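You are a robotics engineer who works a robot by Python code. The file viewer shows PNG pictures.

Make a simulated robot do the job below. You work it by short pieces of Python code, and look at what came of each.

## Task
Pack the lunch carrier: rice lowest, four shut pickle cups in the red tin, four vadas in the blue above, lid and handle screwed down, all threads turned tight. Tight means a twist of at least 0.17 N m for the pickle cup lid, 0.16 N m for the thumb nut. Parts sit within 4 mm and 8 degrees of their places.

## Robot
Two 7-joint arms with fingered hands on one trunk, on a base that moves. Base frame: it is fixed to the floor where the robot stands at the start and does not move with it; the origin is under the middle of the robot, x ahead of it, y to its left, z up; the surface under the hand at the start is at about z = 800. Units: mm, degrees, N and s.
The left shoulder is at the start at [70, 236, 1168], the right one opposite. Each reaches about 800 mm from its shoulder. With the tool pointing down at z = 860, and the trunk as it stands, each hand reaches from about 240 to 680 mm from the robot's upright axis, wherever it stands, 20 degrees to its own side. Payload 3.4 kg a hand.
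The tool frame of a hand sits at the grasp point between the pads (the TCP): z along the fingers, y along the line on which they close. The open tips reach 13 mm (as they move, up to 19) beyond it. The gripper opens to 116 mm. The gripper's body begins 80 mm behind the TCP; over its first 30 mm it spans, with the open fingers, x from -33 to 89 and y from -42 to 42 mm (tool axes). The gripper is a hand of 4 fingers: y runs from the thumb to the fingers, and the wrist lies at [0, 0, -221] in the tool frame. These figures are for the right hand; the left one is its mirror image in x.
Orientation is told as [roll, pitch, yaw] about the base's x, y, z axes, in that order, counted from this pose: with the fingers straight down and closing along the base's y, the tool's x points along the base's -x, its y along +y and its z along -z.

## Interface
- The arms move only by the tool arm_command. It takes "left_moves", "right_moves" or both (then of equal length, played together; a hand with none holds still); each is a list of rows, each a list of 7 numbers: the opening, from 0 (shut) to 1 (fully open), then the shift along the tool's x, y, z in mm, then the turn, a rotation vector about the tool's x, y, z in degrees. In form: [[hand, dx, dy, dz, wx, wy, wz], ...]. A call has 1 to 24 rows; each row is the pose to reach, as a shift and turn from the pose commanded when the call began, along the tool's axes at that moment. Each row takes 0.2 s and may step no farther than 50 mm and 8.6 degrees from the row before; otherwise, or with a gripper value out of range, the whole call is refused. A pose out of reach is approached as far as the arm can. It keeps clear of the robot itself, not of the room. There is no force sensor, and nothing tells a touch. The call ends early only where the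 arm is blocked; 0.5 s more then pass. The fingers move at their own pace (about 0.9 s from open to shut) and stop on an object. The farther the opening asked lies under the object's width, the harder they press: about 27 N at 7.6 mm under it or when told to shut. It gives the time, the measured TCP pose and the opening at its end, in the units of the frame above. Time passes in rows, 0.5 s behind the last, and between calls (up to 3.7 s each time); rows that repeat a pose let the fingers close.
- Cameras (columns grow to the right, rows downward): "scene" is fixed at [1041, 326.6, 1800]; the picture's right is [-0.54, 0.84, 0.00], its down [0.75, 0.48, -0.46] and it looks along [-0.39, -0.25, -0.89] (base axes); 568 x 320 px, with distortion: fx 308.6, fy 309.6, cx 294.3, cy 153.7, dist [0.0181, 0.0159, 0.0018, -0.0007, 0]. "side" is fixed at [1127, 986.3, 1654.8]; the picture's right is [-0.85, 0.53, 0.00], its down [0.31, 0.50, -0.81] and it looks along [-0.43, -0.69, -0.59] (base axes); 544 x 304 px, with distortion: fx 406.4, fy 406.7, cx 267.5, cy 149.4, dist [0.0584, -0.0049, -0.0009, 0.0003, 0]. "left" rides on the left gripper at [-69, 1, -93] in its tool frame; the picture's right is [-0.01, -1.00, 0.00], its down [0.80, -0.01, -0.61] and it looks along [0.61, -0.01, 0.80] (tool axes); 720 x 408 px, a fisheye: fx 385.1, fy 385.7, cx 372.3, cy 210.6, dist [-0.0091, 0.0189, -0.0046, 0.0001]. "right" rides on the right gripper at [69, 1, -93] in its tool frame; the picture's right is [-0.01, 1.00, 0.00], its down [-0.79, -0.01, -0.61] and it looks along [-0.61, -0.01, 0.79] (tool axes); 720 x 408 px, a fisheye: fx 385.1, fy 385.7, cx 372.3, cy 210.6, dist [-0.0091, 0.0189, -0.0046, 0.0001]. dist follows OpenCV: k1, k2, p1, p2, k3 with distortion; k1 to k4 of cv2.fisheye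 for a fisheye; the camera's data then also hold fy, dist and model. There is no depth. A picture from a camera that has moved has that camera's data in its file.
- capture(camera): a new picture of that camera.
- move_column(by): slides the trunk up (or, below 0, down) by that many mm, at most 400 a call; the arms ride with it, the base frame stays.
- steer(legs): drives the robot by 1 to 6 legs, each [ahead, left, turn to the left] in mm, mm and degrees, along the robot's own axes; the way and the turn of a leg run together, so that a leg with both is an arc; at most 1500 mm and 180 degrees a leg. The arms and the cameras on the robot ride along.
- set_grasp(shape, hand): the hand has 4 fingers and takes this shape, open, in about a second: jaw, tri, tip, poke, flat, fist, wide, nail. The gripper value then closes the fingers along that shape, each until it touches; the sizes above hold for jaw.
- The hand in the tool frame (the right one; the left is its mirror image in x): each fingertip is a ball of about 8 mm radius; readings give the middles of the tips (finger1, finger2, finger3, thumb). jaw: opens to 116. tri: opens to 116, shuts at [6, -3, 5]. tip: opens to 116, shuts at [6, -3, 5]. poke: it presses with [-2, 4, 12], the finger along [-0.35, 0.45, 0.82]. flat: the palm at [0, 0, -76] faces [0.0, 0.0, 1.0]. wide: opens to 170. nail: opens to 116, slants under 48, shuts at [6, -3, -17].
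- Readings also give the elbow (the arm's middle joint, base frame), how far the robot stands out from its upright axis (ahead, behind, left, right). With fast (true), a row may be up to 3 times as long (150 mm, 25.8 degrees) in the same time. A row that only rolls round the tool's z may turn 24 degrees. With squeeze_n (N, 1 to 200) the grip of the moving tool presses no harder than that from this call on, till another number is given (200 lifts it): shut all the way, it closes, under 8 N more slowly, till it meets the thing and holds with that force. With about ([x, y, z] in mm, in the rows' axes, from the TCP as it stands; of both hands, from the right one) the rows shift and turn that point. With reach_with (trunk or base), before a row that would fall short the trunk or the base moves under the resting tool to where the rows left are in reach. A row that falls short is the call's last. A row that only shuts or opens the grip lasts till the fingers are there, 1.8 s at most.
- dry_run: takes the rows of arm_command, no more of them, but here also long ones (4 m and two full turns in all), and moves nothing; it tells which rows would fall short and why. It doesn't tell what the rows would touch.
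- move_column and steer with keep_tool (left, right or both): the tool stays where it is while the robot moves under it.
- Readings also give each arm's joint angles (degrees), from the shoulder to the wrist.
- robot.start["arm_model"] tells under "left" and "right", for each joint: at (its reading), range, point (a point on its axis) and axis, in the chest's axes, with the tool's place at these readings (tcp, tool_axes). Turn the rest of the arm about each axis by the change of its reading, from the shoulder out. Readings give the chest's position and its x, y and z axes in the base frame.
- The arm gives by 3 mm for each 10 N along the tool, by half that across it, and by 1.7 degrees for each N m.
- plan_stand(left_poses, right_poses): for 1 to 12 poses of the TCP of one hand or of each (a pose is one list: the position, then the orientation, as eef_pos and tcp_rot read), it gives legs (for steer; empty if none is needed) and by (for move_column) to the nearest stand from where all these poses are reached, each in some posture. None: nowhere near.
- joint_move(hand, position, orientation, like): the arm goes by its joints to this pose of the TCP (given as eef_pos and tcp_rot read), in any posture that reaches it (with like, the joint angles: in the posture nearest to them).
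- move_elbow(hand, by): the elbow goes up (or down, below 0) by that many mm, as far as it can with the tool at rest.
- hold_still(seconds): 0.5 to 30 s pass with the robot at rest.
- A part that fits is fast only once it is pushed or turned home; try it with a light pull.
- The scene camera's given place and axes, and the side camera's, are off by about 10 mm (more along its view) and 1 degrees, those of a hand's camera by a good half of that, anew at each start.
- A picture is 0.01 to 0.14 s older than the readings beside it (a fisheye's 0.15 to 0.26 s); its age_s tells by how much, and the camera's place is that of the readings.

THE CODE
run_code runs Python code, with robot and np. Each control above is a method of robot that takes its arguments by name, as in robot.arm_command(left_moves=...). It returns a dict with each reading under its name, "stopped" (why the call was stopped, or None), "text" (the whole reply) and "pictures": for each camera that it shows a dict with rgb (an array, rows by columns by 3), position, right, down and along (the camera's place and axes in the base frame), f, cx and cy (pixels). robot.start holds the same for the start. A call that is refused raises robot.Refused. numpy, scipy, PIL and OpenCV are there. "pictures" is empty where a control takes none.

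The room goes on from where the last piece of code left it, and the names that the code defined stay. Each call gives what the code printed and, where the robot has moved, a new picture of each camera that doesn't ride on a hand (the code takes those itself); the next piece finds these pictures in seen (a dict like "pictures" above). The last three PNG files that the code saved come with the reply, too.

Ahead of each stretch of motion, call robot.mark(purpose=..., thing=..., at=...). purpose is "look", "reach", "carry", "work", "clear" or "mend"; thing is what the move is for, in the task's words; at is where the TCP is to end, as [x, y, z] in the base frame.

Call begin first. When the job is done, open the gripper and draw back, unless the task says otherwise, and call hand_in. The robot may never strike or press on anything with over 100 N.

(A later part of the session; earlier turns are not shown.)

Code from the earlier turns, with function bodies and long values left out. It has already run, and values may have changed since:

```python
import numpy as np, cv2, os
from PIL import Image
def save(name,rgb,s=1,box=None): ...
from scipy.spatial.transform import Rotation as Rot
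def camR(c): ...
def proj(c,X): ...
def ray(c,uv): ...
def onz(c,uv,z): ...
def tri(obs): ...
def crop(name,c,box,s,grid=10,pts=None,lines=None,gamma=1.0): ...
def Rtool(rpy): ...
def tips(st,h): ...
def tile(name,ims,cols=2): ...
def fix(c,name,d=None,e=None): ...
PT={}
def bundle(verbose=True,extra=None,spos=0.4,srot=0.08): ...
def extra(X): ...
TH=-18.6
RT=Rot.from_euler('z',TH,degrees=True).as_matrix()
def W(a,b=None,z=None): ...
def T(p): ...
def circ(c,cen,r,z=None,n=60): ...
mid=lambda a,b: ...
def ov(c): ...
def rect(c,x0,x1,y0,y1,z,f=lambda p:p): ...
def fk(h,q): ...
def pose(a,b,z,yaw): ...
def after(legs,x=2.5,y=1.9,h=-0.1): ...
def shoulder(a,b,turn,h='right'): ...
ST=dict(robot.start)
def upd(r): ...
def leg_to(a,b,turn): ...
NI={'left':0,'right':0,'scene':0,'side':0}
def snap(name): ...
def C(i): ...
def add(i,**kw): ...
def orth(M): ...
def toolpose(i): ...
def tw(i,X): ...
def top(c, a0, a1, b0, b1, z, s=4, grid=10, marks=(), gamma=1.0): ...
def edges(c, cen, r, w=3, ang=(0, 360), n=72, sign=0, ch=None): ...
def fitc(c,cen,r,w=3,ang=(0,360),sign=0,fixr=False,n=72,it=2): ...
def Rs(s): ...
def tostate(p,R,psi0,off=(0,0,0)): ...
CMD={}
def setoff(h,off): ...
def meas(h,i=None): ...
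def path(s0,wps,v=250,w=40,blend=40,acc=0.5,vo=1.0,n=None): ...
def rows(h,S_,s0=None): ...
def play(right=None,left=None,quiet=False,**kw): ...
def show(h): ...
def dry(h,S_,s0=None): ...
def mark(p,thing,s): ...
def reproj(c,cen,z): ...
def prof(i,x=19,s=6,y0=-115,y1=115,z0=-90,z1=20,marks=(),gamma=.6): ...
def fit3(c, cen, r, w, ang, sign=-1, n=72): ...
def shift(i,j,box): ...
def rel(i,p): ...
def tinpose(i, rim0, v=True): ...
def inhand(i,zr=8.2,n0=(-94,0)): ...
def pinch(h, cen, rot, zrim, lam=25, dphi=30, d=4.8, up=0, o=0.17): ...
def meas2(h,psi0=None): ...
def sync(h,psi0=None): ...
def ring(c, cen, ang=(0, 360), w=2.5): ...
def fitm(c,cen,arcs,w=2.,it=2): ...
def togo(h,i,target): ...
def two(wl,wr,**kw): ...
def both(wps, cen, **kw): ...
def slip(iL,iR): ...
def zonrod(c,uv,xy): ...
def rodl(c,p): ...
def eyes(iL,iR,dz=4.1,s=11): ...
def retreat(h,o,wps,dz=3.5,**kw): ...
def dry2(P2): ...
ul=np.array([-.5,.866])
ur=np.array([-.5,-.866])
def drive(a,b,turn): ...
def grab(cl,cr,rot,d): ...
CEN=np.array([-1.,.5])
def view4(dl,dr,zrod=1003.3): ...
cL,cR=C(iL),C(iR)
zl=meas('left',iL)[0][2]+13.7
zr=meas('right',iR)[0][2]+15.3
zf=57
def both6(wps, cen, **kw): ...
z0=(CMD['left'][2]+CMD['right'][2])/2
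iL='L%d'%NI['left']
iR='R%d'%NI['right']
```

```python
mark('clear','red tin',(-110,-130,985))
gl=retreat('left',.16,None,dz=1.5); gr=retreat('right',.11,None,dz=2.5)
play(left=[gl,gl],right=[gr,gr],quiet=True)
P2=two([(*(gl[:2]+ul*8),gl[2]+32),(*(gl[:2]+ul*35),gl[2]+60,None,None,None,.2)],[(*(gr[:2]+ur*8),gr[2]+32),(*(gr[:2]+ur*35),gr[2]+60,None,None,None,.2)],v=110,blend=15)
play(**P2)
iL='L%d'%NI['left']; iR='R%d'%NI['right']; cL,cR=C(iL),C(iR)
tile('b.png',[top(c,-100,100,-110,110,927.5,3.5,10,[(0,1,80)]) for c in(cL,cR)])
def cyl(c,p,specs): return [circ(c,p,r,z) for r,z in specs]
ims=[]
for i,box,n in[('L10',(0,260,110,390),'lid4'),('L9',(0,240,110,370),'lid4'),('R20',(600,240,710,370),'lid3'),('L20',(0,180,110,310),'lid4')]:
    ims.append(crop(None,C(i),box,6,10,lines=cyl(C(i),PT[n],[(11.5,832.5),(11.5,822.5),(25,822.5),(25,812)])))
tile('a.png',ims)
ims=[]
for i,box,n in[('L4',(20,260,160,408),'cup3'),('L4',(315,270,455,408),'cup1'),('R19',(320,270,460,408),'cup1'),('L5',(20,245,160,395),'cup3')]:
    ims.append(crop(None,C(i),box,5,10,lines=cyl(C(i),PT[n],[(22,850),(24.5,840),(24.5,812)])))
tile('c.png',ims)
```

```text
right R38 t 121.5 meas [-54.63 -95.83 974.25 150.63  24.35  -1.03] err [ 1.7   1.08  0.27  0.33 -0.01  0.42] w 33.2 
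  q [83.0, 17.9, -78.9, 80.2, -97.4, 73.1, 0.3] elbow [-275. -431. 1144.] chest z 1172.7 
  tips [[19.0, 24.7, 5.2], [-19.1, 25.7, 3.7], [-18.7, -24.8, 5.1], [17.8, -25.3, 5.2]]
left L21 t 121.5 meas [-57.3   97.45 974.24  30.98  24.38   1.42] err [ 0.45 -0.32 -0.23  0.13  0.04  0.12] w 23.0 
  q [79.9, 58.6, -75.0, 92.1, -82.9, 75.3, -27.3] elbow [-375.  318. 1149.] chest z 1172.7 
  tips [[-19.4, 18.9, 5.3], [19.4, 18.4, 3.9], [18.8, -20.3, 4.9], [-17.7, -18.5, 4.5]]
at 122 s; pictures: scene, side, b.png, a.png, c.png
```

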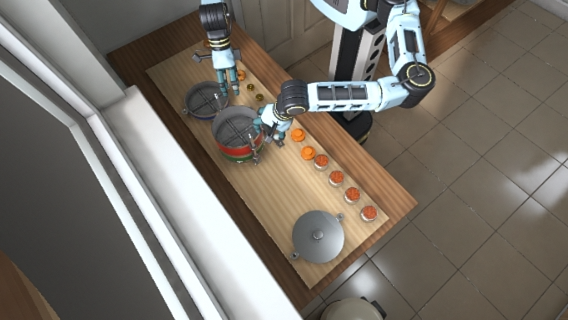

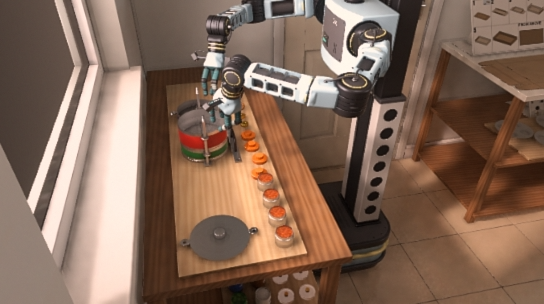

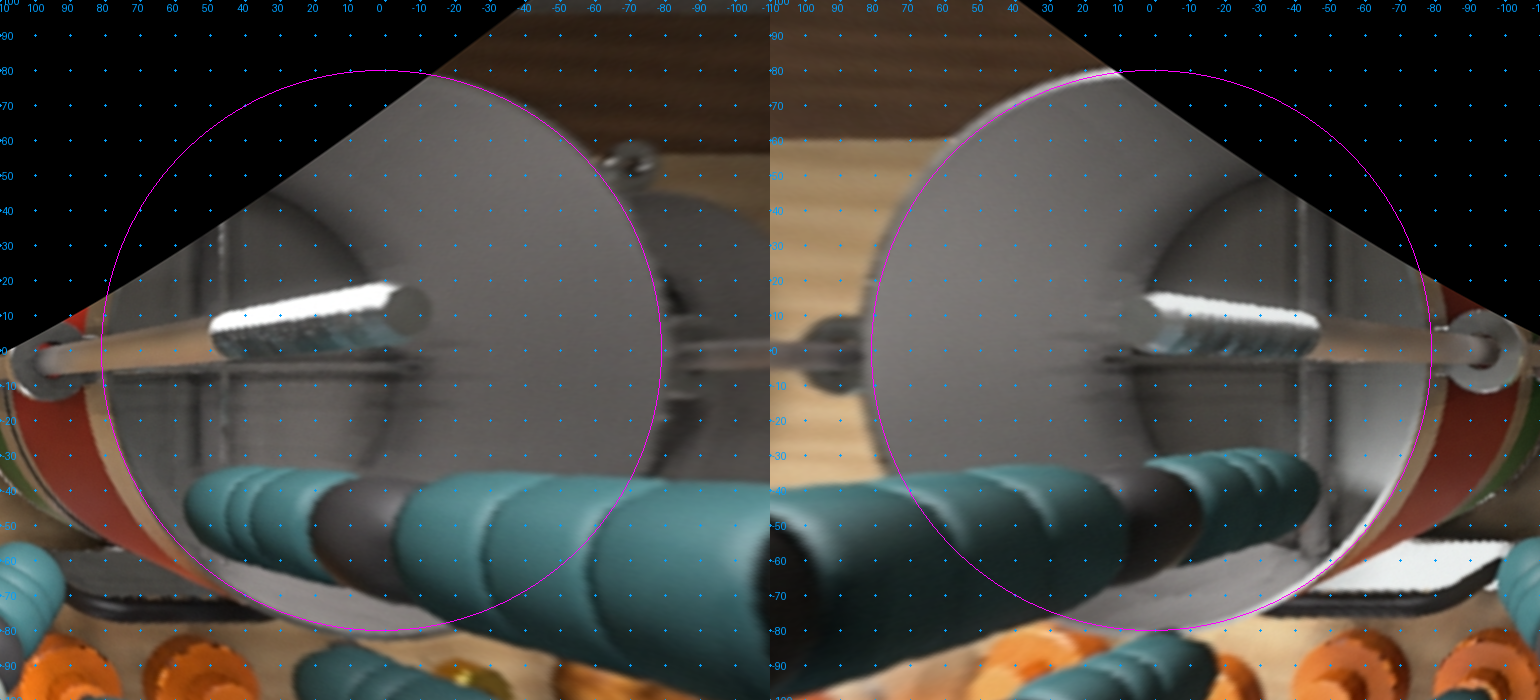

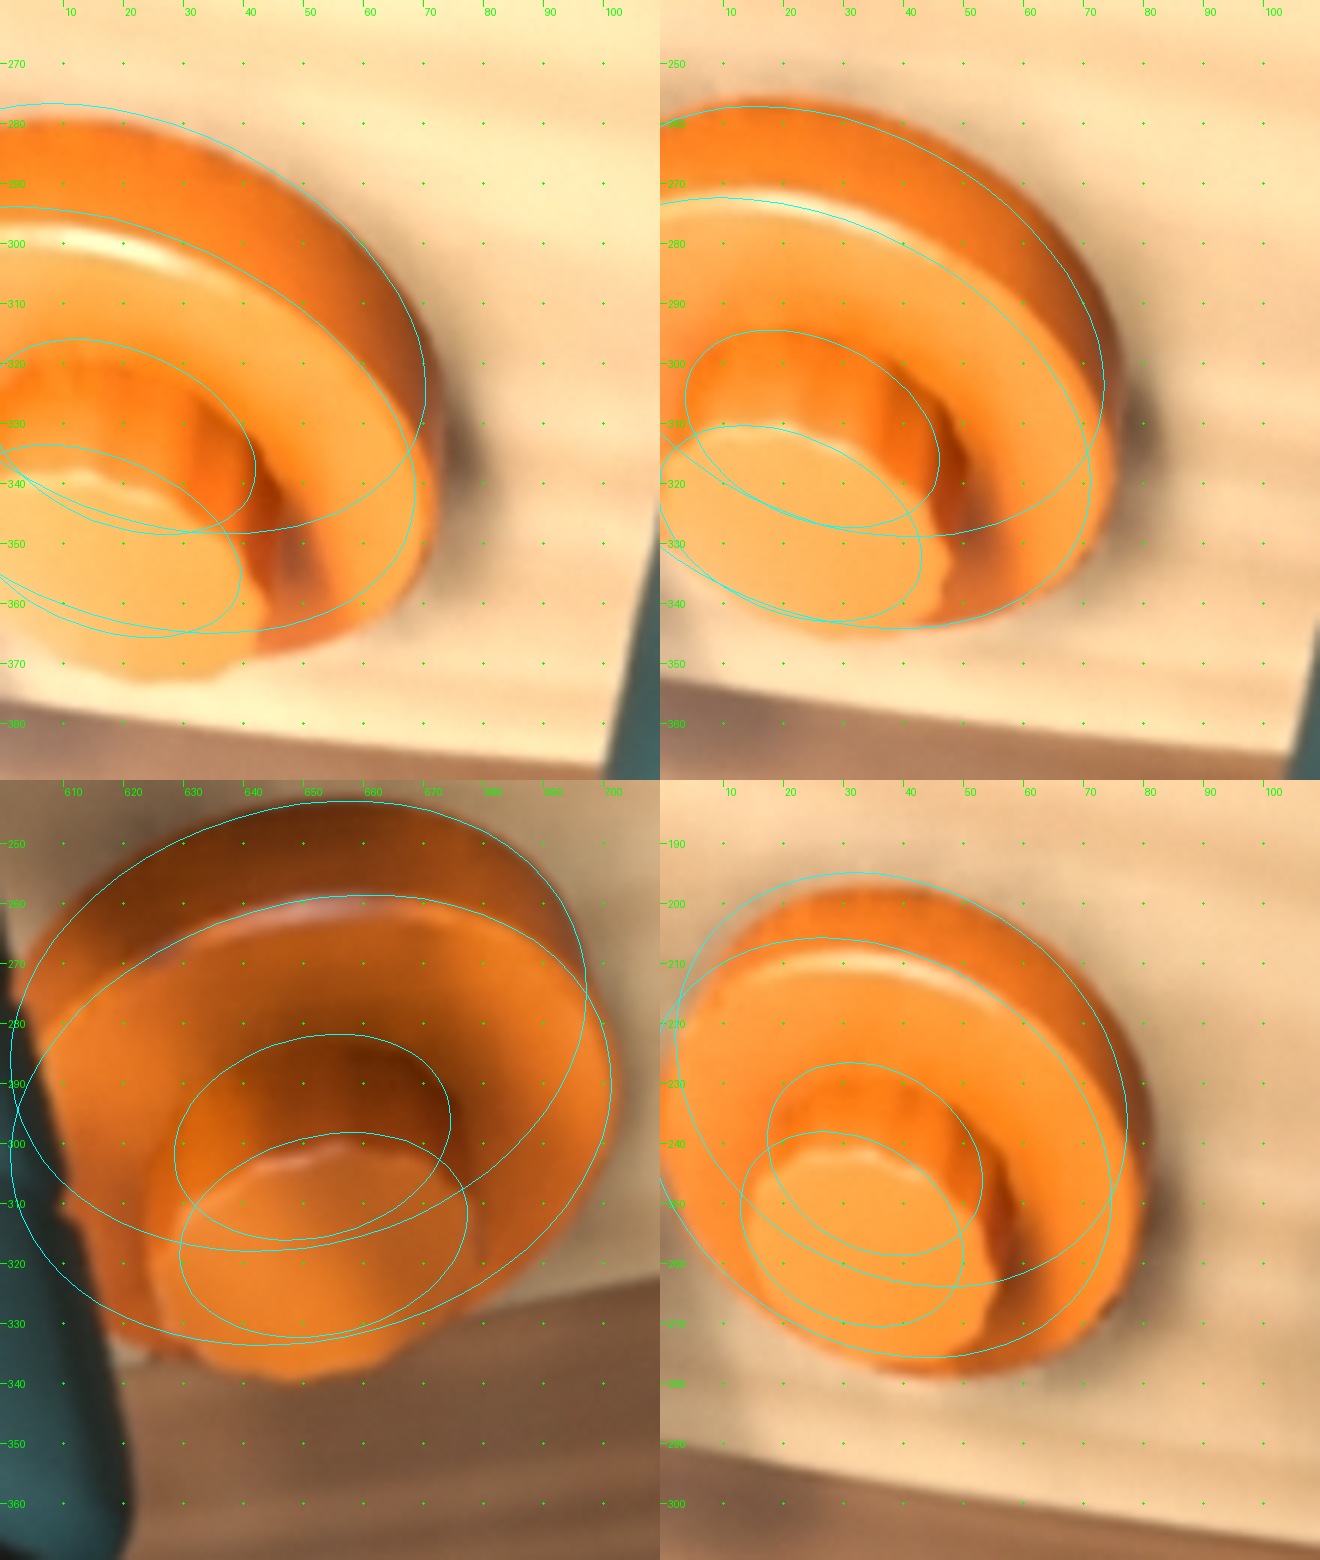

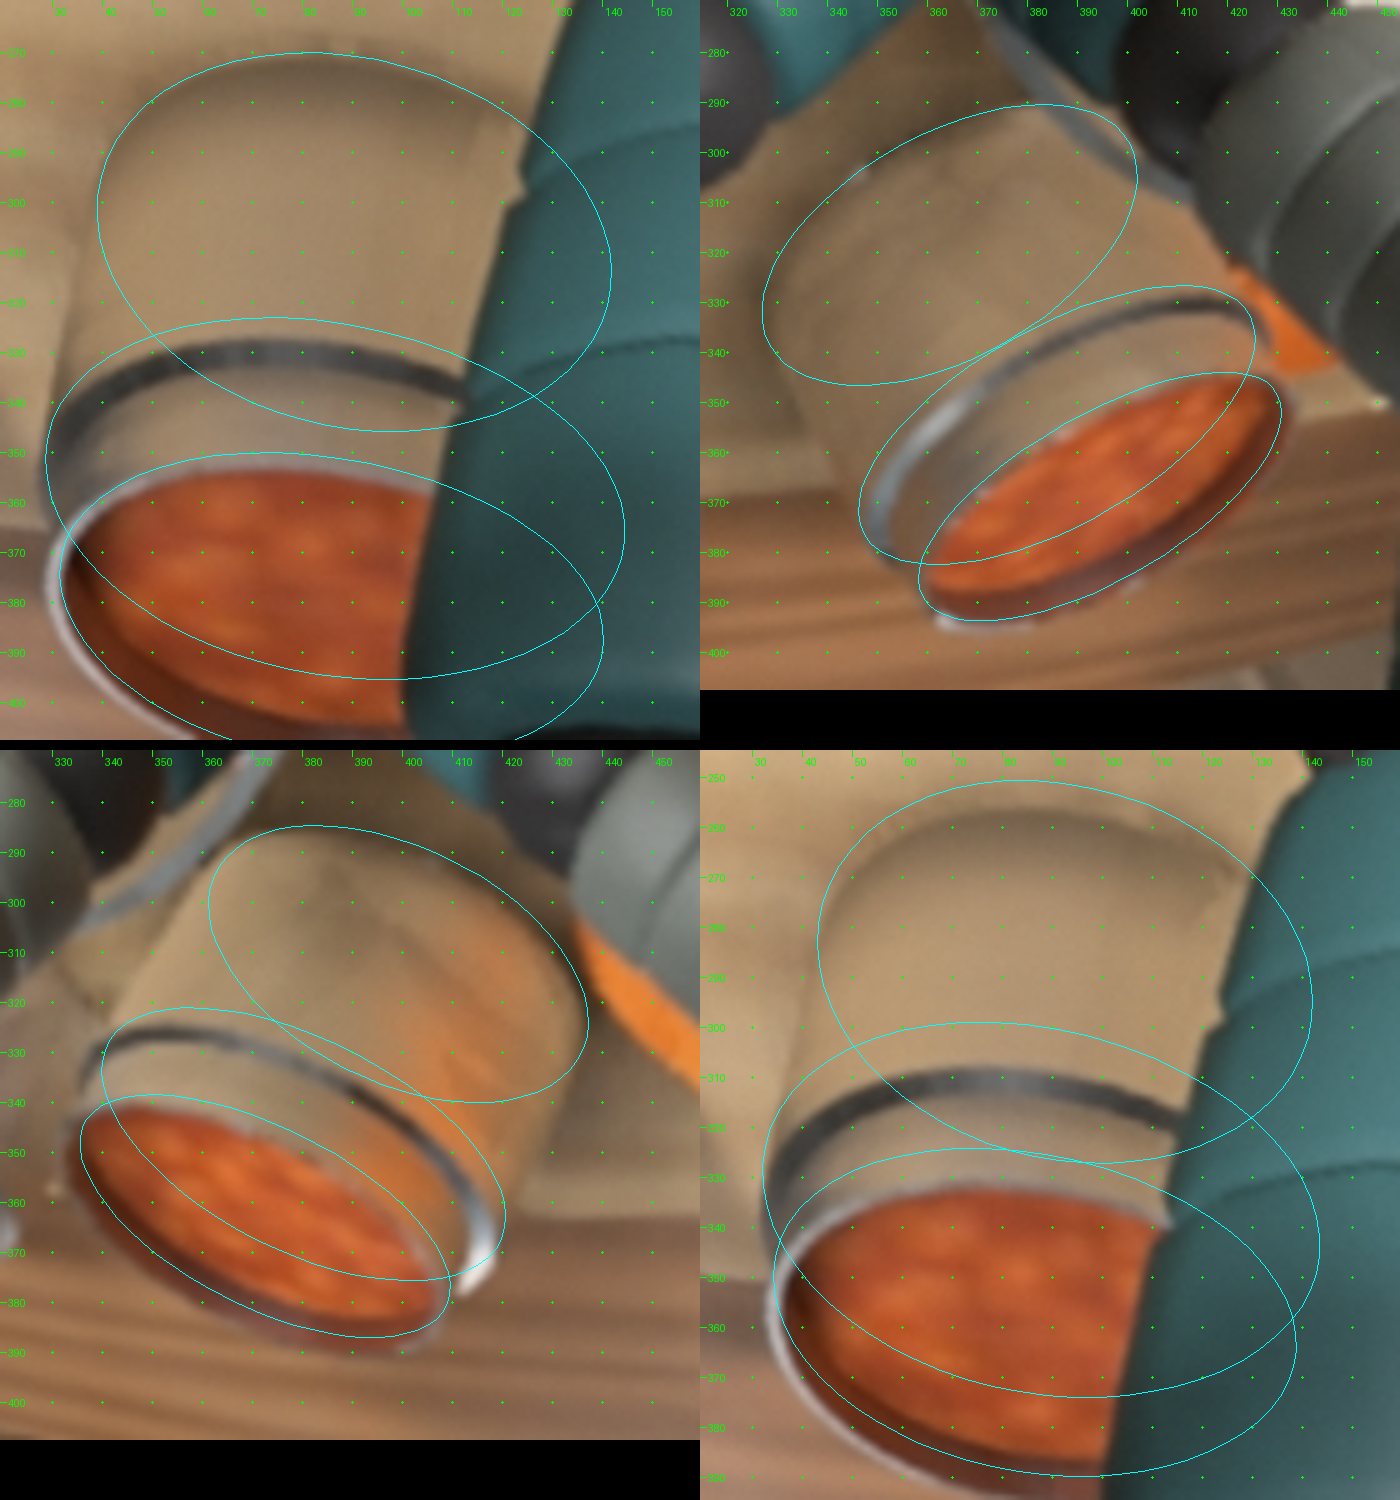

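```python
setoff('right',(19,0,5))
LID={k:T(PT['lid%d'%k])[:2] for k in(1,2,3,4)}; CUP={k:T(PT['cup%d'%k])[:2] for k in(1,2,3,4)}; print(LID,CUP)
mark('reach','pickle cup lid',(*LID[1],831))
S_=path(CMD['right'],[(-150,-60,960,200,5,0,.22),(*LID[1],895,240,0,0,.22)],v=140,w=41,blend=50)
if dry2(dict(right=S_)): play(right=S_)
def legs_to(a,b,turn,n=2):
    x,y,h=ST['robot x, y, heading']; p=W(a,b,0)[:2]; out=[]
    d=(p-[x,y])/n; t=(turn+TH-h)/n; th=np.radians(t)
    V=np.eye(2) if abs(th)<1e-6 else np.array([[np.sin(th),-(1-np.cos(th))],[1-np.cos(th),np.sin(th)]])/th
    for k in range(n):
        c,s=np.cos(np.radians(h+k*t)),np.sin(np.radians(h+k*t)); out.append([round(float(v),1) for v in np.linalg.solve(V,np.array([[c,s],[-s,c]])@d)]+[round(float(t),1)])
    return out
def drive(a,b,turn,n=2,keep=None):
    x0=np.array(ST['robot x, y, heading']); lg=legs_to(a,b,turn,n); r=upd(robot.steer(legs=lg,**({'keep_tool':keep} if keep else {}))); x1=np.array(ST['robot x, y, heading'])
    print(lg,r['stopped'],'now at',T([x1[0],x1[1],0])[:2],round(x1[2]-TH,1),ST['stands out'],ST['clock'])
    for h in('left','right'): sync(h,CMD[h][3]+(0 if keep in(h,'both') else x1[2]-x0[2]))
    print(CMD)
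drive(-613,290,30,2,'right')
m,i=show('right'); save('a.png',C(i)['rgb'],2)
```

```text
{1: array([-161.99,  -41.1 ]), 2: array([-162.37,   28.42]), 3: array([-175.19,  103.89]), 4: array([-156.17,  182.68])} {1: array([-163.77,  244.21]), 2: array([-163.58,  319.16]), 3: array([-163.54,  394.16]), 4: array([-163.75,  469.8 ])}
dry every row is in reach
right R39 t 124.9 meas [-162.52  -39.5   894.97  240.1    -0.18   -0.2 ] err [-0.53  1.59 -0.03  0.1  -0.18 -0.2 ] w 36.7 
  q [83.7, 0.6, -92.0, 78.4, -96.1, 86.8, -72.2] elbow [-266. -348. 1141.] chest z 1173.4 
  tips [[18.7, 25.5, 4.5], [-19.4, 27.3, 4.2], [-19.3, -27.4, 4.6], [17.3, -26.5, 5.0]]
[[28.8, 212.0, 15.0], [82.9, 197.3, 15.0]] None now at [-610.78  288.98] 29.5 [615.0, 263.0, 522.0, 585.0] 134.3
{'right': array([-166.54,  -42.48,  894.7 ,  239.88,   -0.28,   -0.13,    0.22]), 'left': array([-245.02,  767.01,  975.81,   60.74,   24.32,    1.43,    0.2 ])}
right R41 t 134.3 meas [-166.72  -42.25  895.24  239.95   -0.26   -0.17] err [-0.18  0.23  0.54  0.07  0.02 -0.03] w 36.7 
  q [81.3, 131.8, -95.3, 126.4, -92.7, 76.8, -125.7] elbow [-460. -151. 1191.] chest z 1169.0 
  tips [[18.7, 25.5, 4.5], [-19.4, 27.3, 4.2], [-19.3, -27.4, 4.6], [17.3, -26.5, 5.0]]
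at 134 s; pictures: scene, side, a.png
```

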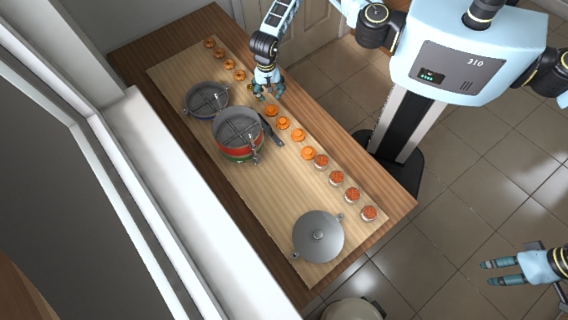

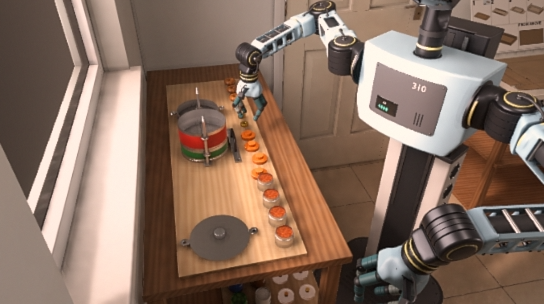

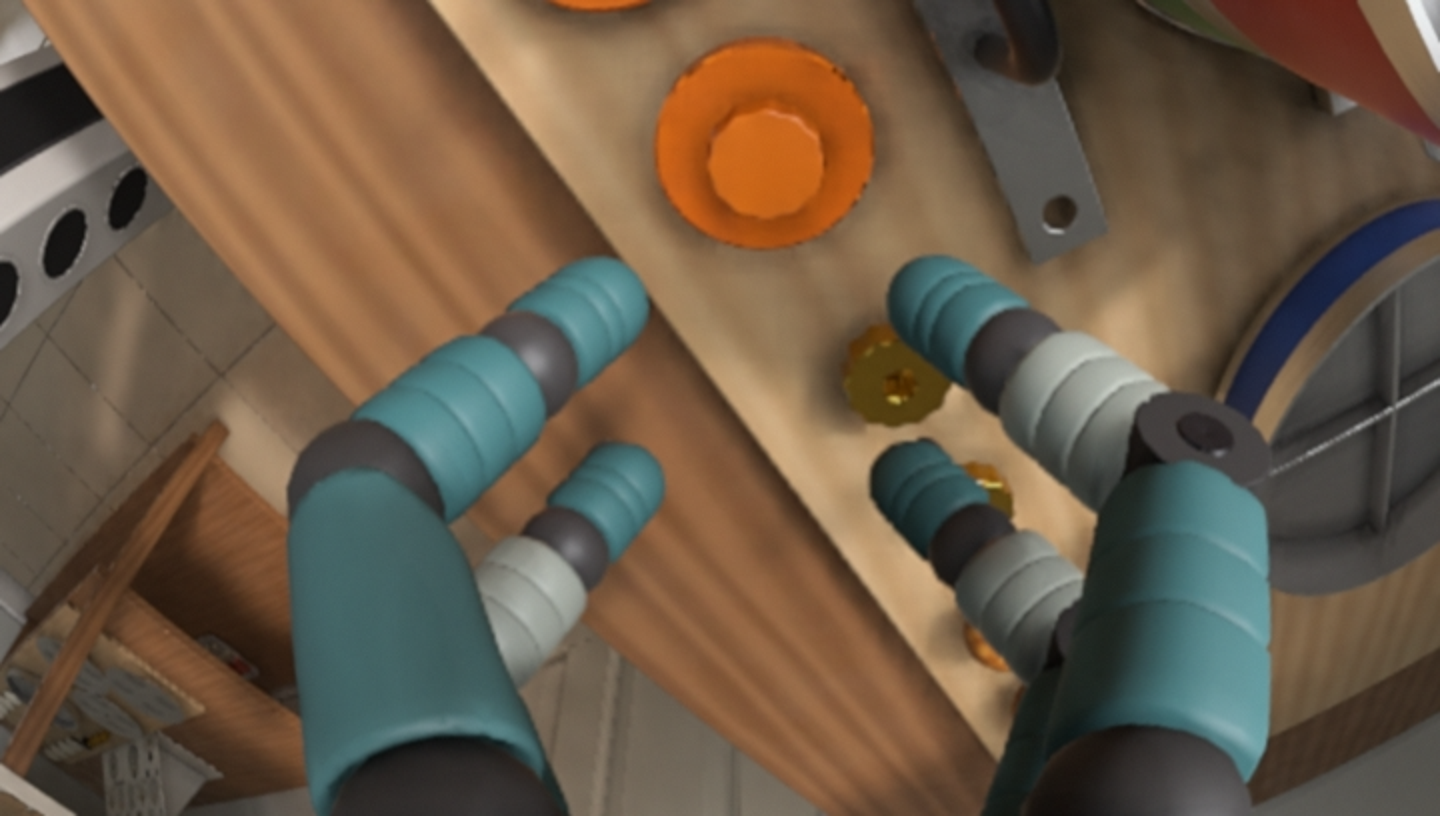

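```python
def orange(c):
    k=dict(c); x=c['rgb'].astype(float); s=(x[...,0]-x[...,2])/(x[...,0]+8); k['rgb']=np.repeat((np.clip(s,0,1)*255)[...,None],3,2); return k
def lidfit(i,g,ang=(0,360)):
    c=C(i); a=fitc(c,(g[0],g[1],833.5),12.4,2.5); b=fitc(orange(c),(g[0],g[1],821.8),25.3,2.5,ang,sign=-1)
    print(i,'knob',a,'rim',b); return a,b
for j in('R39','R41'): lidfit(j,LID[1],(170,310)); print(meas('right',j)[0])
print(meas2('right')[0])
c=C('R41'); tile('a.png',[top(c,-195,-130,-75,-10,z,10,5,[(*LID[1],r)]) for z,r in((833.5,12.5),(821.8,25.3))])
# handle height
for j in ('L11','R26'): pass
crop('b.png',C('L9'),(240,220,470,345),6,10,lines=[proj(C('L9'),[W(-103.5,b,z) for b in np.linspace(-45,45,20)]) for z in(845,855,865)])
```

```text
R39 knob (array([-163.54,  -41.25,  833.5 ]), np.float64(12.84), 0.19, 72) rim (array([-163.85,  -41.26,  821.8 ]), np.float64(26.38), 0.1, 72)
[-162.52  -39.5   894.97  240.1    -0.18   -0.2 ]
R41 knob (array([-164.81,  -42.01,  833.5 ]), np.float64(12.79), 0.16, 72) rim (array([-165.  ,  -42.11,  821.8 ]), np.float64(26.33), 0.06, 51)
[-166.72  -42.25  895.24  239.95   -0.26   -0.17]
[-166.54  -42.48  894.7   239.88   -0.28   -0.13]
at 134 s; pictures: a.png, b.png
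```

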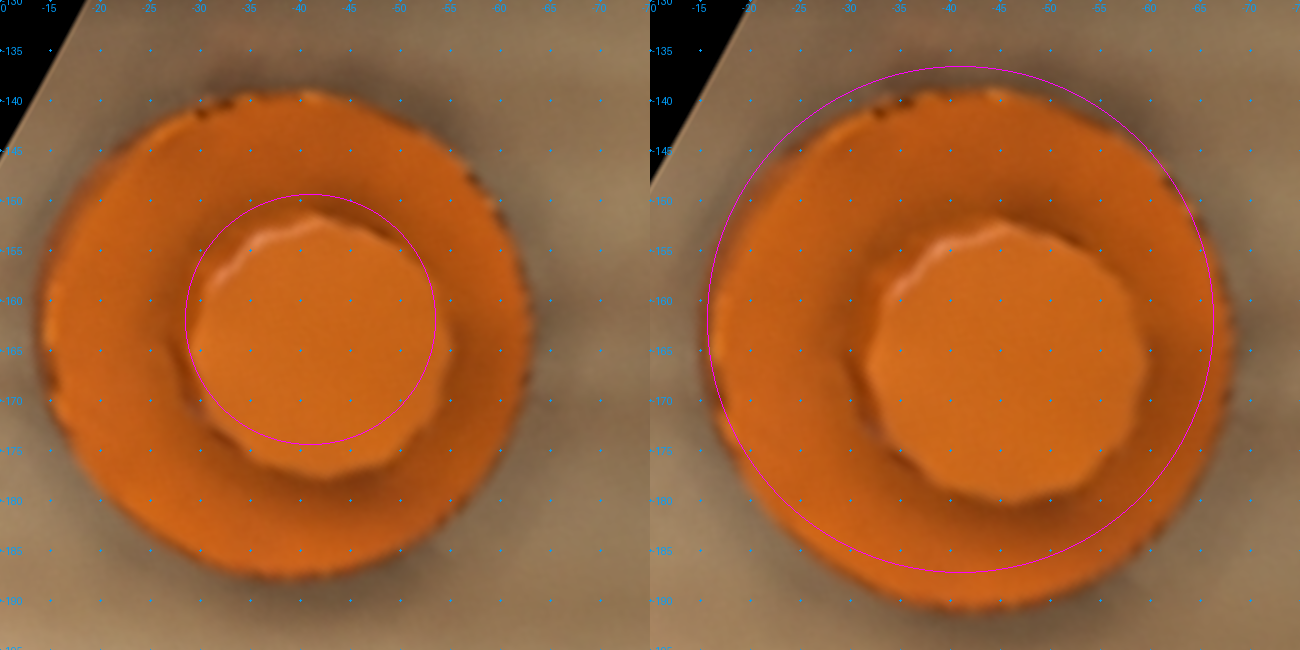

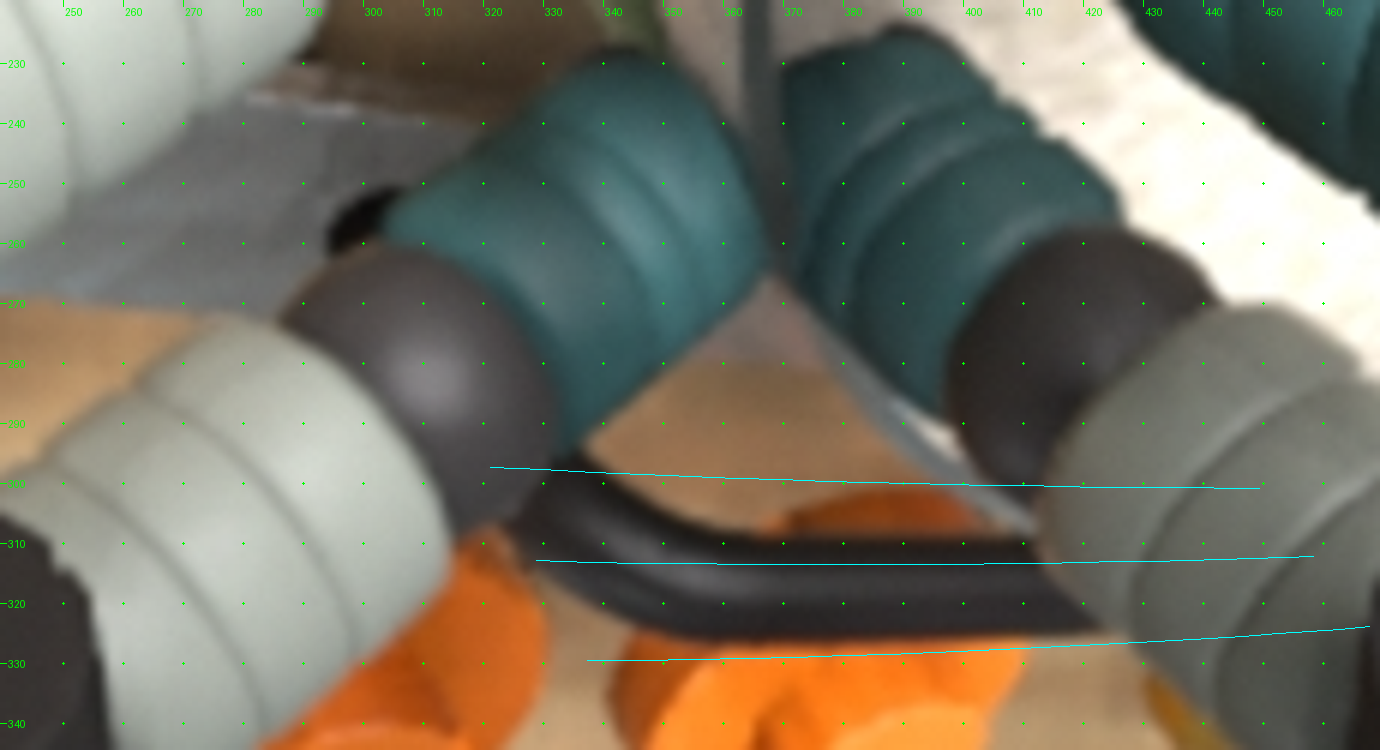

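```python
g=CMD['right'].copy(); t=[g[0]+1.8,g[1]+.2,831,240,0,0,.2]
play(right=path(g,[np.array(t)+[0,0,25,0,0,0,0],t],v=110,blend=15,acc=.45))
i='R%d'%NI['right']; m=meas('right',i)[0]; a,b=lidfit(i,m[:2],(170,310))
c=C(i); zc=c['position'][2]
print('z from size: knob',zc-(zc-833.5)*12.8/a[1],'rim',zc-(zc-821.8)*26.25/b[1])
save('a.png',c['rgb'],2)
```

```text
right R43 t 135.8 meas [-164.47  -41.14  831.83  240.01   -0.29   -0.16] err [ 0.27  1.13  0.83  0.01 -0.29 -0.16] w 34.8 
  q [81.3, 126.6, -108.0, 122.2, -99.6, 66.1, -123.5] elbow [-441. -153. 1185.] chest z 1173.0 
  tips [[19.1, 24.8, 4.7], [-18.9, 25.7, 4.8], [-19.0, -26.0, 5.5], [18.2, -26.1, 4.9]]
R43 knob (array([-163.28,  -39.64,  833.5 ]), np.float64(12.58), 0.18, 72) rim (array([-163.68,  -40.02,  821.8 ]), np.float64(25.38), 0.11, 66)
z from size: knob 831.7245186683164 rim 817.9187561818998
at 136 s; pictures: scene, side, a.png
```

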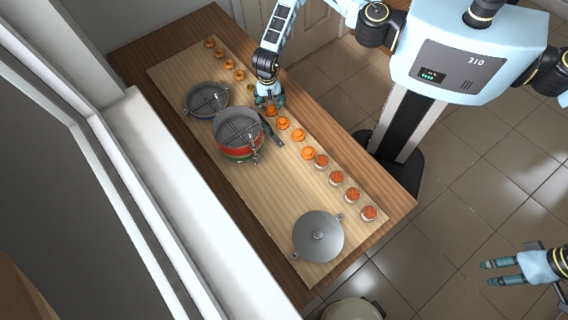

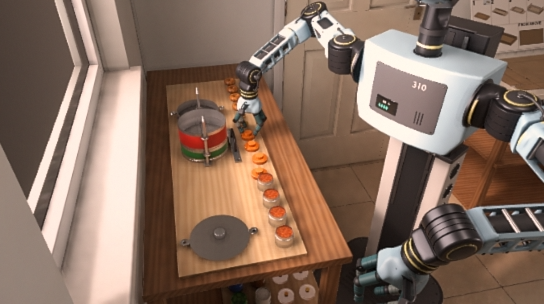

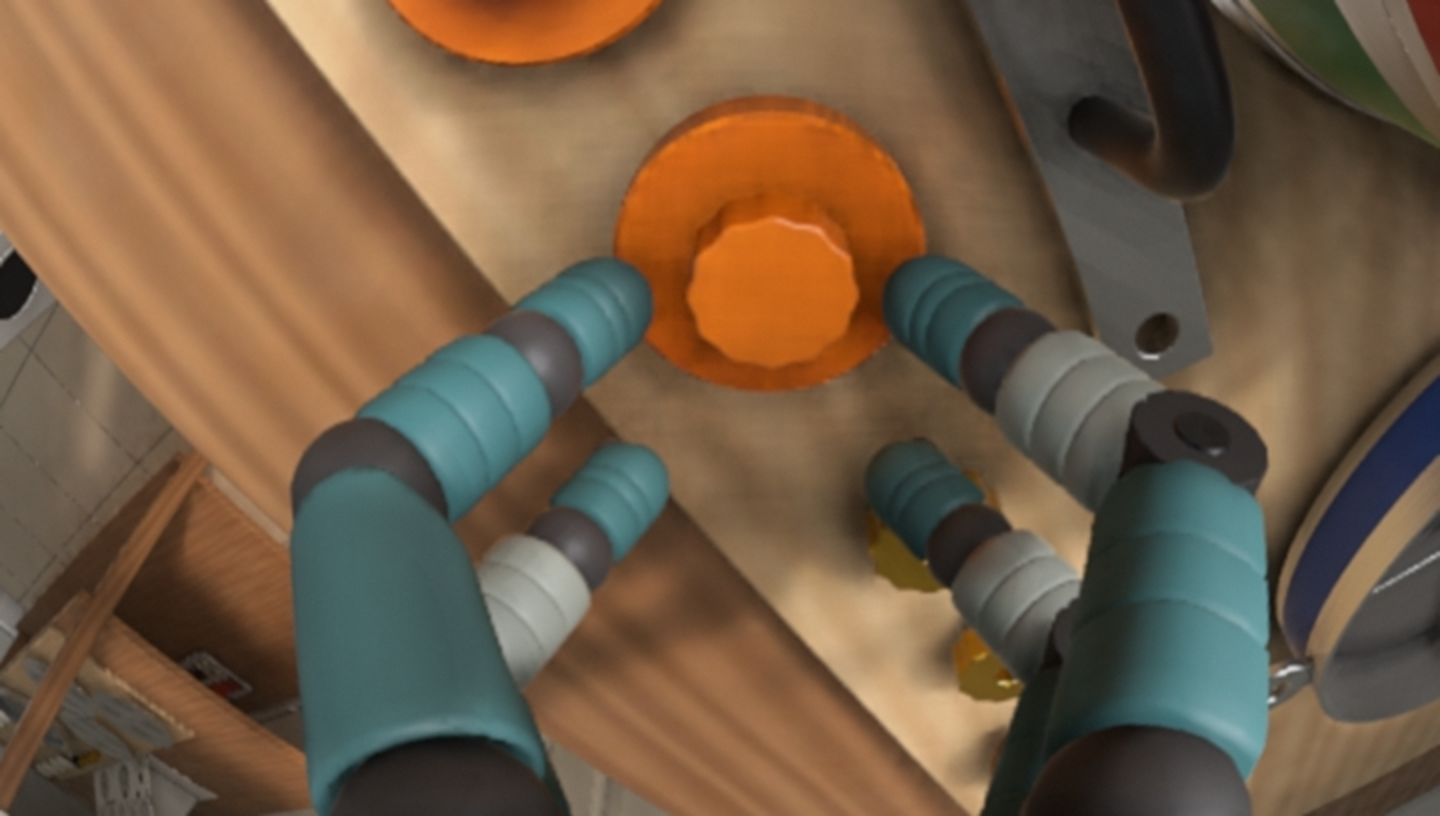

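```python
def width(i,cen,r,az,useor=True,w=2.5,da=14):
    c=C(i); k=orange(c) if useor else c; o=[]
    for a in(az+90,az-90):
        uv,g=edges(k,cen,r,w,(a-da,a+da),20,-1 if useor else 0); q=T(onz(c,uv,cen[2]))[:,:2]; o.append(np.median(np.linalg.norm(q-cen[:2],axis=1)))
    return np.array(o)
for j,cen in(('R39',(-163.7,-41.25)),('R41',(-164.9,-42.05)),('R43',(-163.4,-39.8))):
    print(j,C(j)['position'][2].round(1),width(j,np.r_[cen,821.8],26,60,da=10).mean(),width(j,np.r_[cen,821.8],26,60,False,da=10).mean(),width(j,np.r_[cen,833.5],12.7,60,False,1.5,30).mean())
c=C('R43'); tile('a.png',[top(c,-195,-130,-72,-7,z,10,5,[(-163.3,-39.7,r),(-164.47,-41.14,1)]) for z,r in((833.5,12.8),(821.8,26))])
```

```text
R39 998.1 26.37499999997032 25.824999999983117 12.87499999998261
R41 998.4 26.19999999997413 25.349999999975786 12.749999999978662
R43 935.0 24.724999999971402 25.649999999962276 12.549999999992876
at 136 s; pictures: a.png
```

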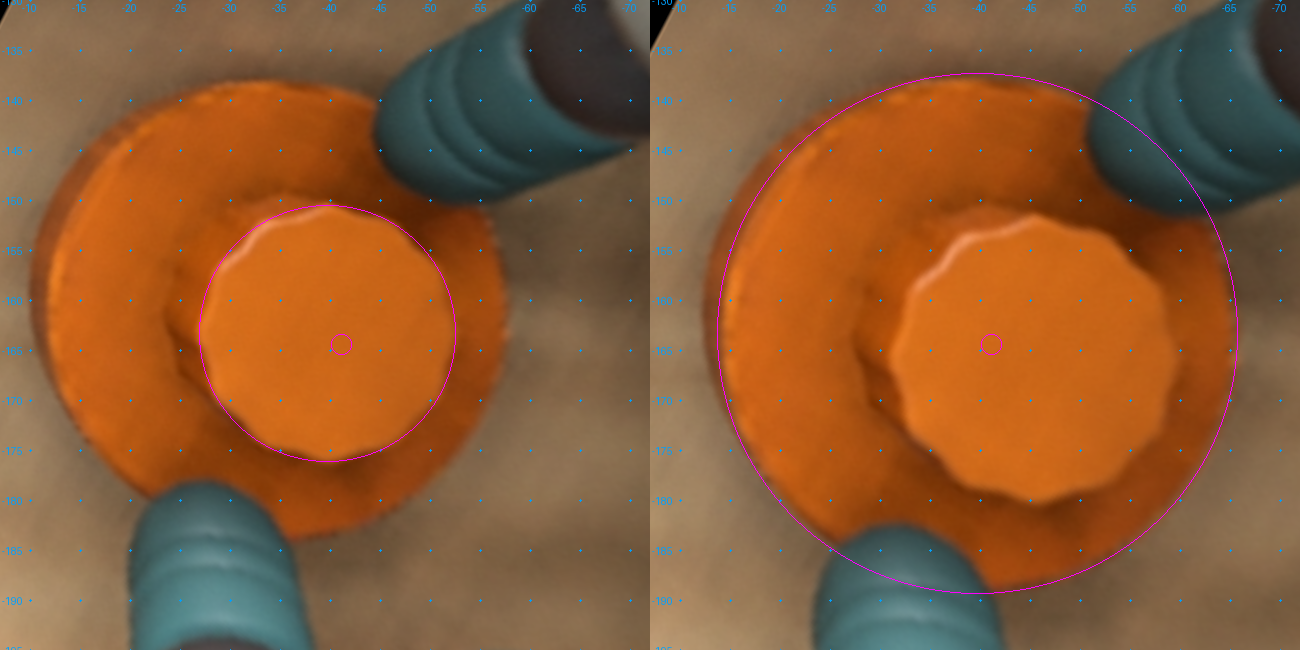

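```python
g=CMD['right'].copy()
play(right=path(g,[(g[0]+.6,g[1]+.4,g[2]-3,240,0,0,.165)],v=10,acc=.3))
i='R%d'%NI['right']; m=meas('right',i)[0]
def dz_between(i,j,boxes):
    c=C(i); A=[];B=[]
    for b,z in boxes:
        uv=np.array([(b[0]+b[2])/2,(b[1]+b[3])/2]); X=onz(c,uv,z)
        try: s,cc=shift(i,j,b)
        except Exception: continue
        J=np.stack([(proj(c,X-RT@e)-uv)[0] for e in np.eye(3)],1); A.append(J);B.append(s)
    x,res,_,_=np.linalg.lstsq(np.vstack(A),np.concatenate(B),rcond=None); return x,res
print(dz_between('R43',i,[((190,0,335,40),820),((555,145,615,200),816),((525,40,565,75),816),((340,100,435,190),833),((640,170,720,260),835)]))
save('a.png',C(i)['rgb'],2)
```

```text
right R44 t 137.3 meas [-164.65  -40.88  830.99  239.9    -0.08    0.24] err [-0.51  0.99  2.99 -0.1  -0.08  0.24] w 31.3 
  q [81.4, 126.2, -108.1, 121.5, -99.0, 65.7, -123.9] elbow [-437. -155. 1186.] chest z 1172.7 
  tips [[19.3, 24.2, 3.4], [-19.1, 15.5, 2.0], [-18.2, -15.3, 2.2], [18.1, -24.1, 3.1]]
(array([ 0.35,  0.13, -2.71]), array([2.04]))
at 137 s; pictures: scene, side, a.png
```

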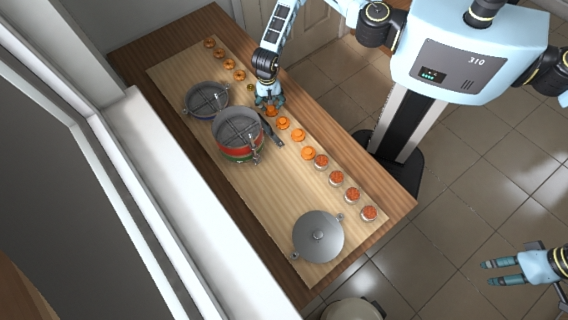

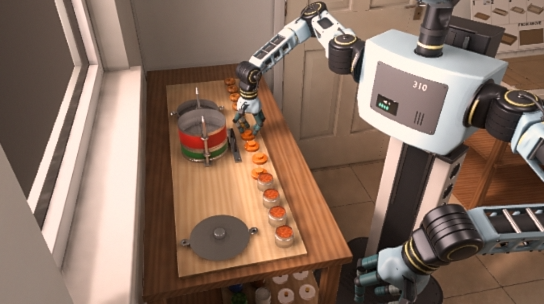

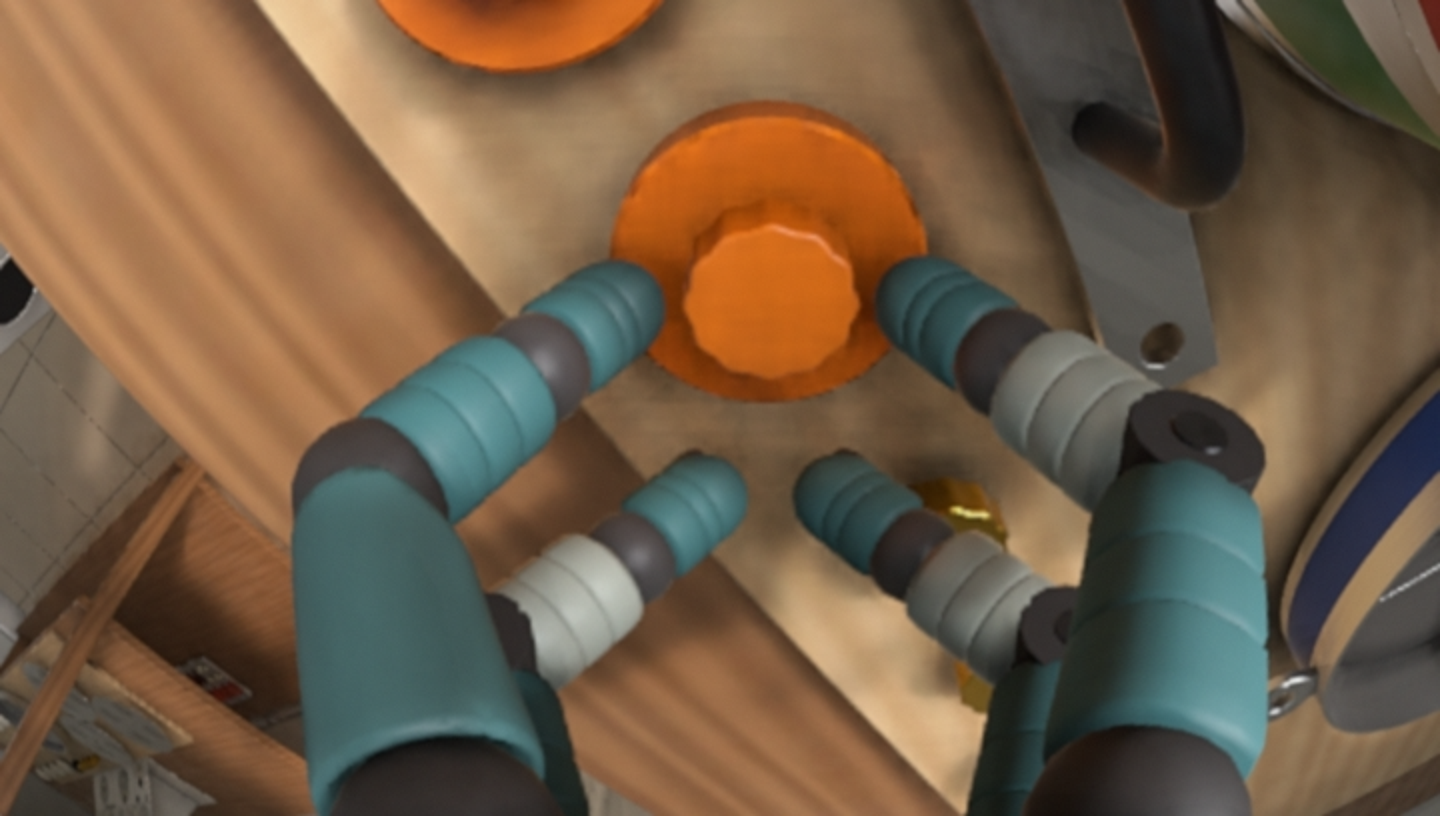

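```python
i=snap('right'); print(i)
print(ST['text'])
s1=snap('scene'); s2=snap('side')
save('r.png',C(i)['rgb'],2); save('sc.png',C(s1)['rgb'],2); save('sd.png',C(s2)['rgb'],2)
```

```text
R45
clock: 137.3
left_eef_pos: [705.5, 691.9, 980.3]
left_tcp_rot: [-24.3, 1.4, 41.8]
left_width: 23.0
left_shape: jaw
left_fingertips: [[-19.4, 18.9, 5.3], [19.4, 18.4, 3.9], [18.8, -20.3, 4.9], [-17.7, -18.5, 4.5]]
left_joint angles: [82.2, 58.4, -78.0, 91.3, -81.6, 74.3, -27.8]
left_elbow: [358.9, 843.9, 1153.7]
right_eef_pos: [510.9, -114.4, 836.8]
right_tcp_rot: [0.1, 0.4, -138.7]
right_width: 31.3
right_shape: wide
right_fingertips: [[19.3, 24.2, 3.4], [-19.1, 15.5, 2.0], [-18.2, -15.3, 2.2], [18.1, -24.1, 3.1]]
right_joint angles: [81.4, 126.2, -108.1, 121.5, -99.0, 65.7, -123.9]
right_elbow: [232.2, -122.3, 1185.9]
right joints allow a turn about the tool's z of: [300.0, -50.0]
trunk travel left (down, up): [-675.0, 265.0]
robot x, y, heading: [208.6, 353.6, 10.8]
stands out: [614.0, 263.0, 522.0, 582.0]
chest position: [211.8, 355.8, 1172.7]
chest axes: [[0.9815, 0.1915, -0.0005], [-0.1915, 0.9815, -0.0005], [0.0004, 0.0005, 1.0]]
at 137 s; pictures: r.png, sc.png, sd.png
```

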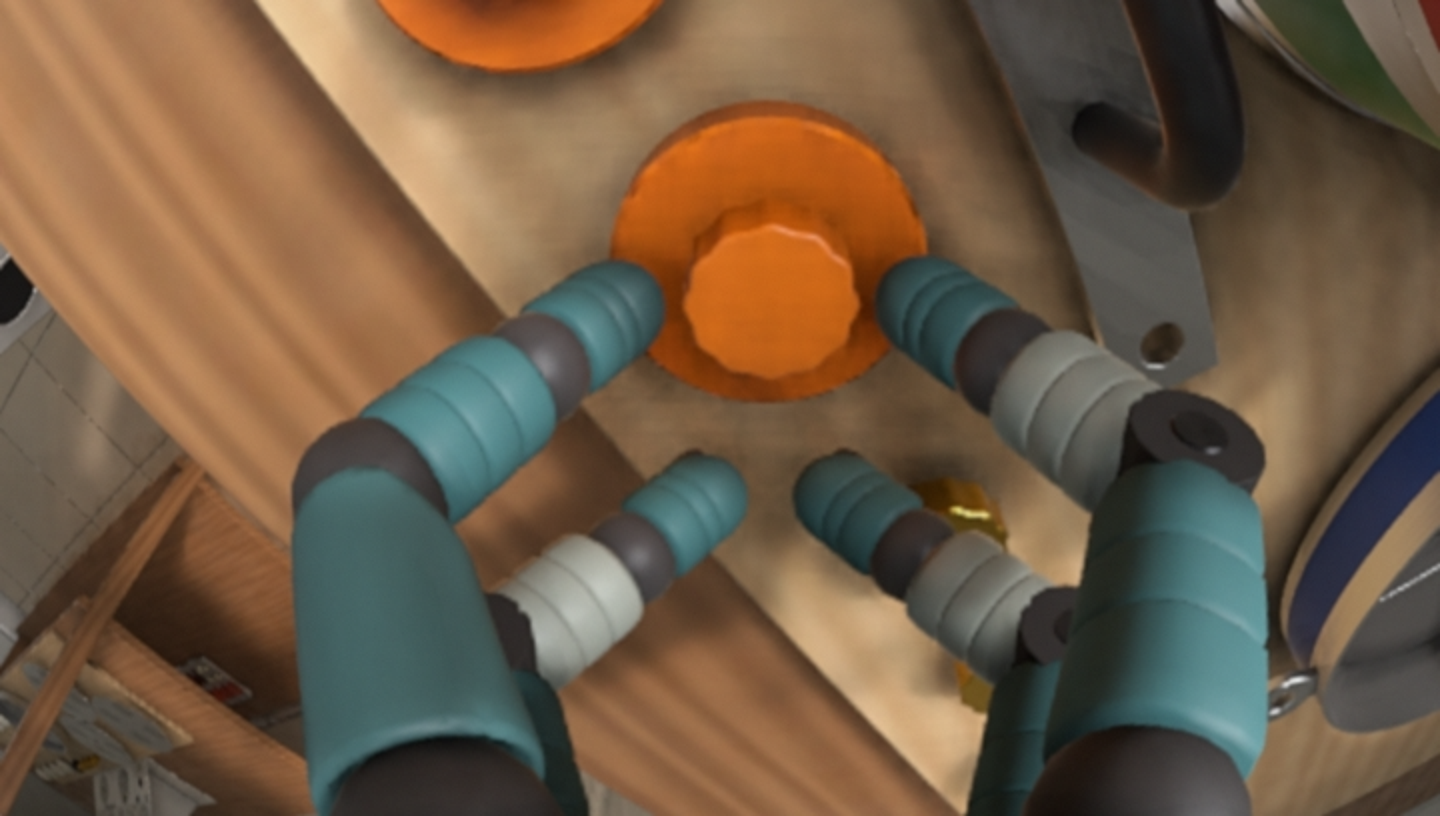

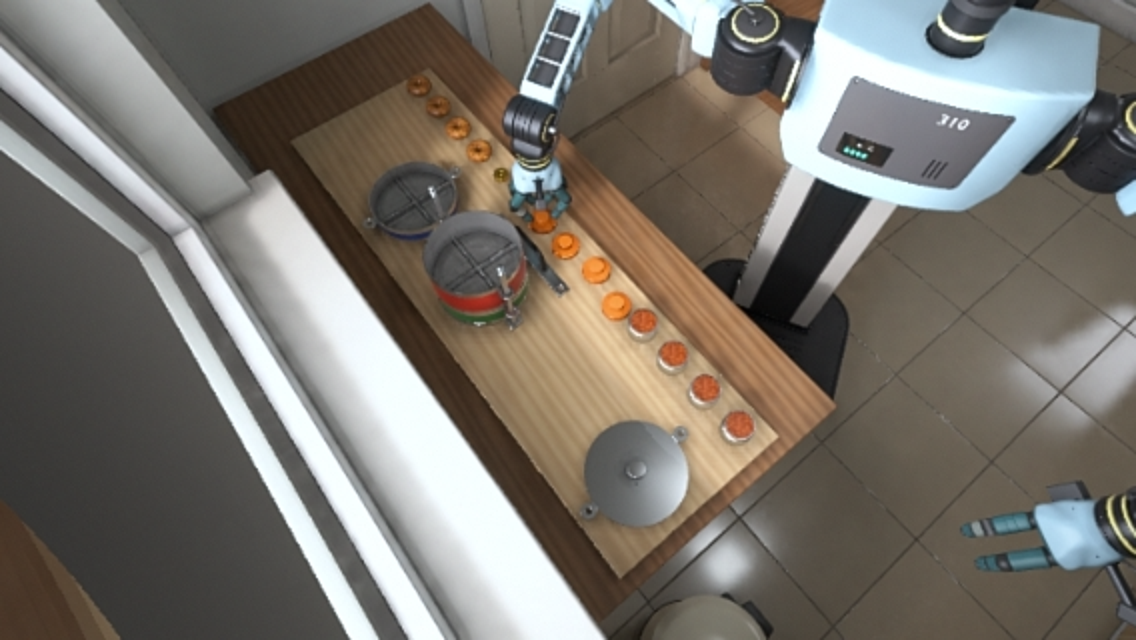

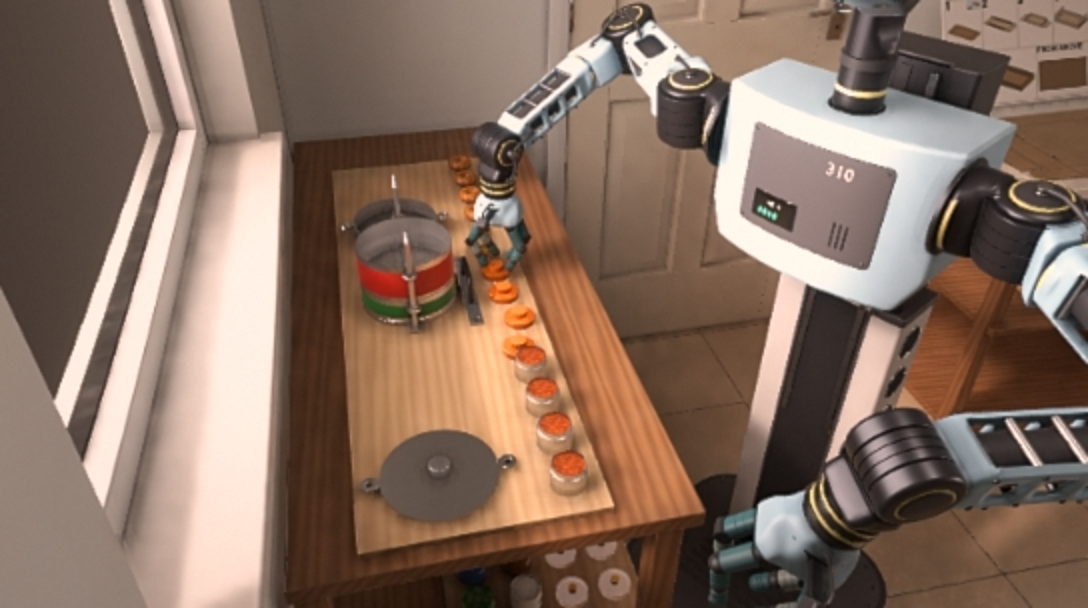

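```python
h='right'
g=CMD[h].copy(); g[2]+=1.2; g[6]=0
mark('reach','pickle cup lid',g)
r=play(right=[g,g,g])
i='R%d'%NI['right']
save('r.png',C(i)['rgb'],2)
prof(i,x=19,y0=-70,y1=70,z0=-50,z1=25,s=8).save('p.png')
```

```text
right R46 t 138.0 meas [-163.08  -40.83  831.68  239.99    0.02    0.14] err [ 1.06  1.04  2.48 -0.01  0.02  0.14] w 29.2 
  q [81.3, 126.2, -108.0, 121.5, -99.0, 65.9, -123.9] elbow [-433. -156. 1185.] chest z 1173.1 
  tips [[19.3, 24.2, 3.4], [-18.4, 5.1, -2.3], [-18.8, -5.3, -2.6], [18.1, -24.1, 3.1]]
at 138 s; pictures: scene, side, r.png, p.png
```

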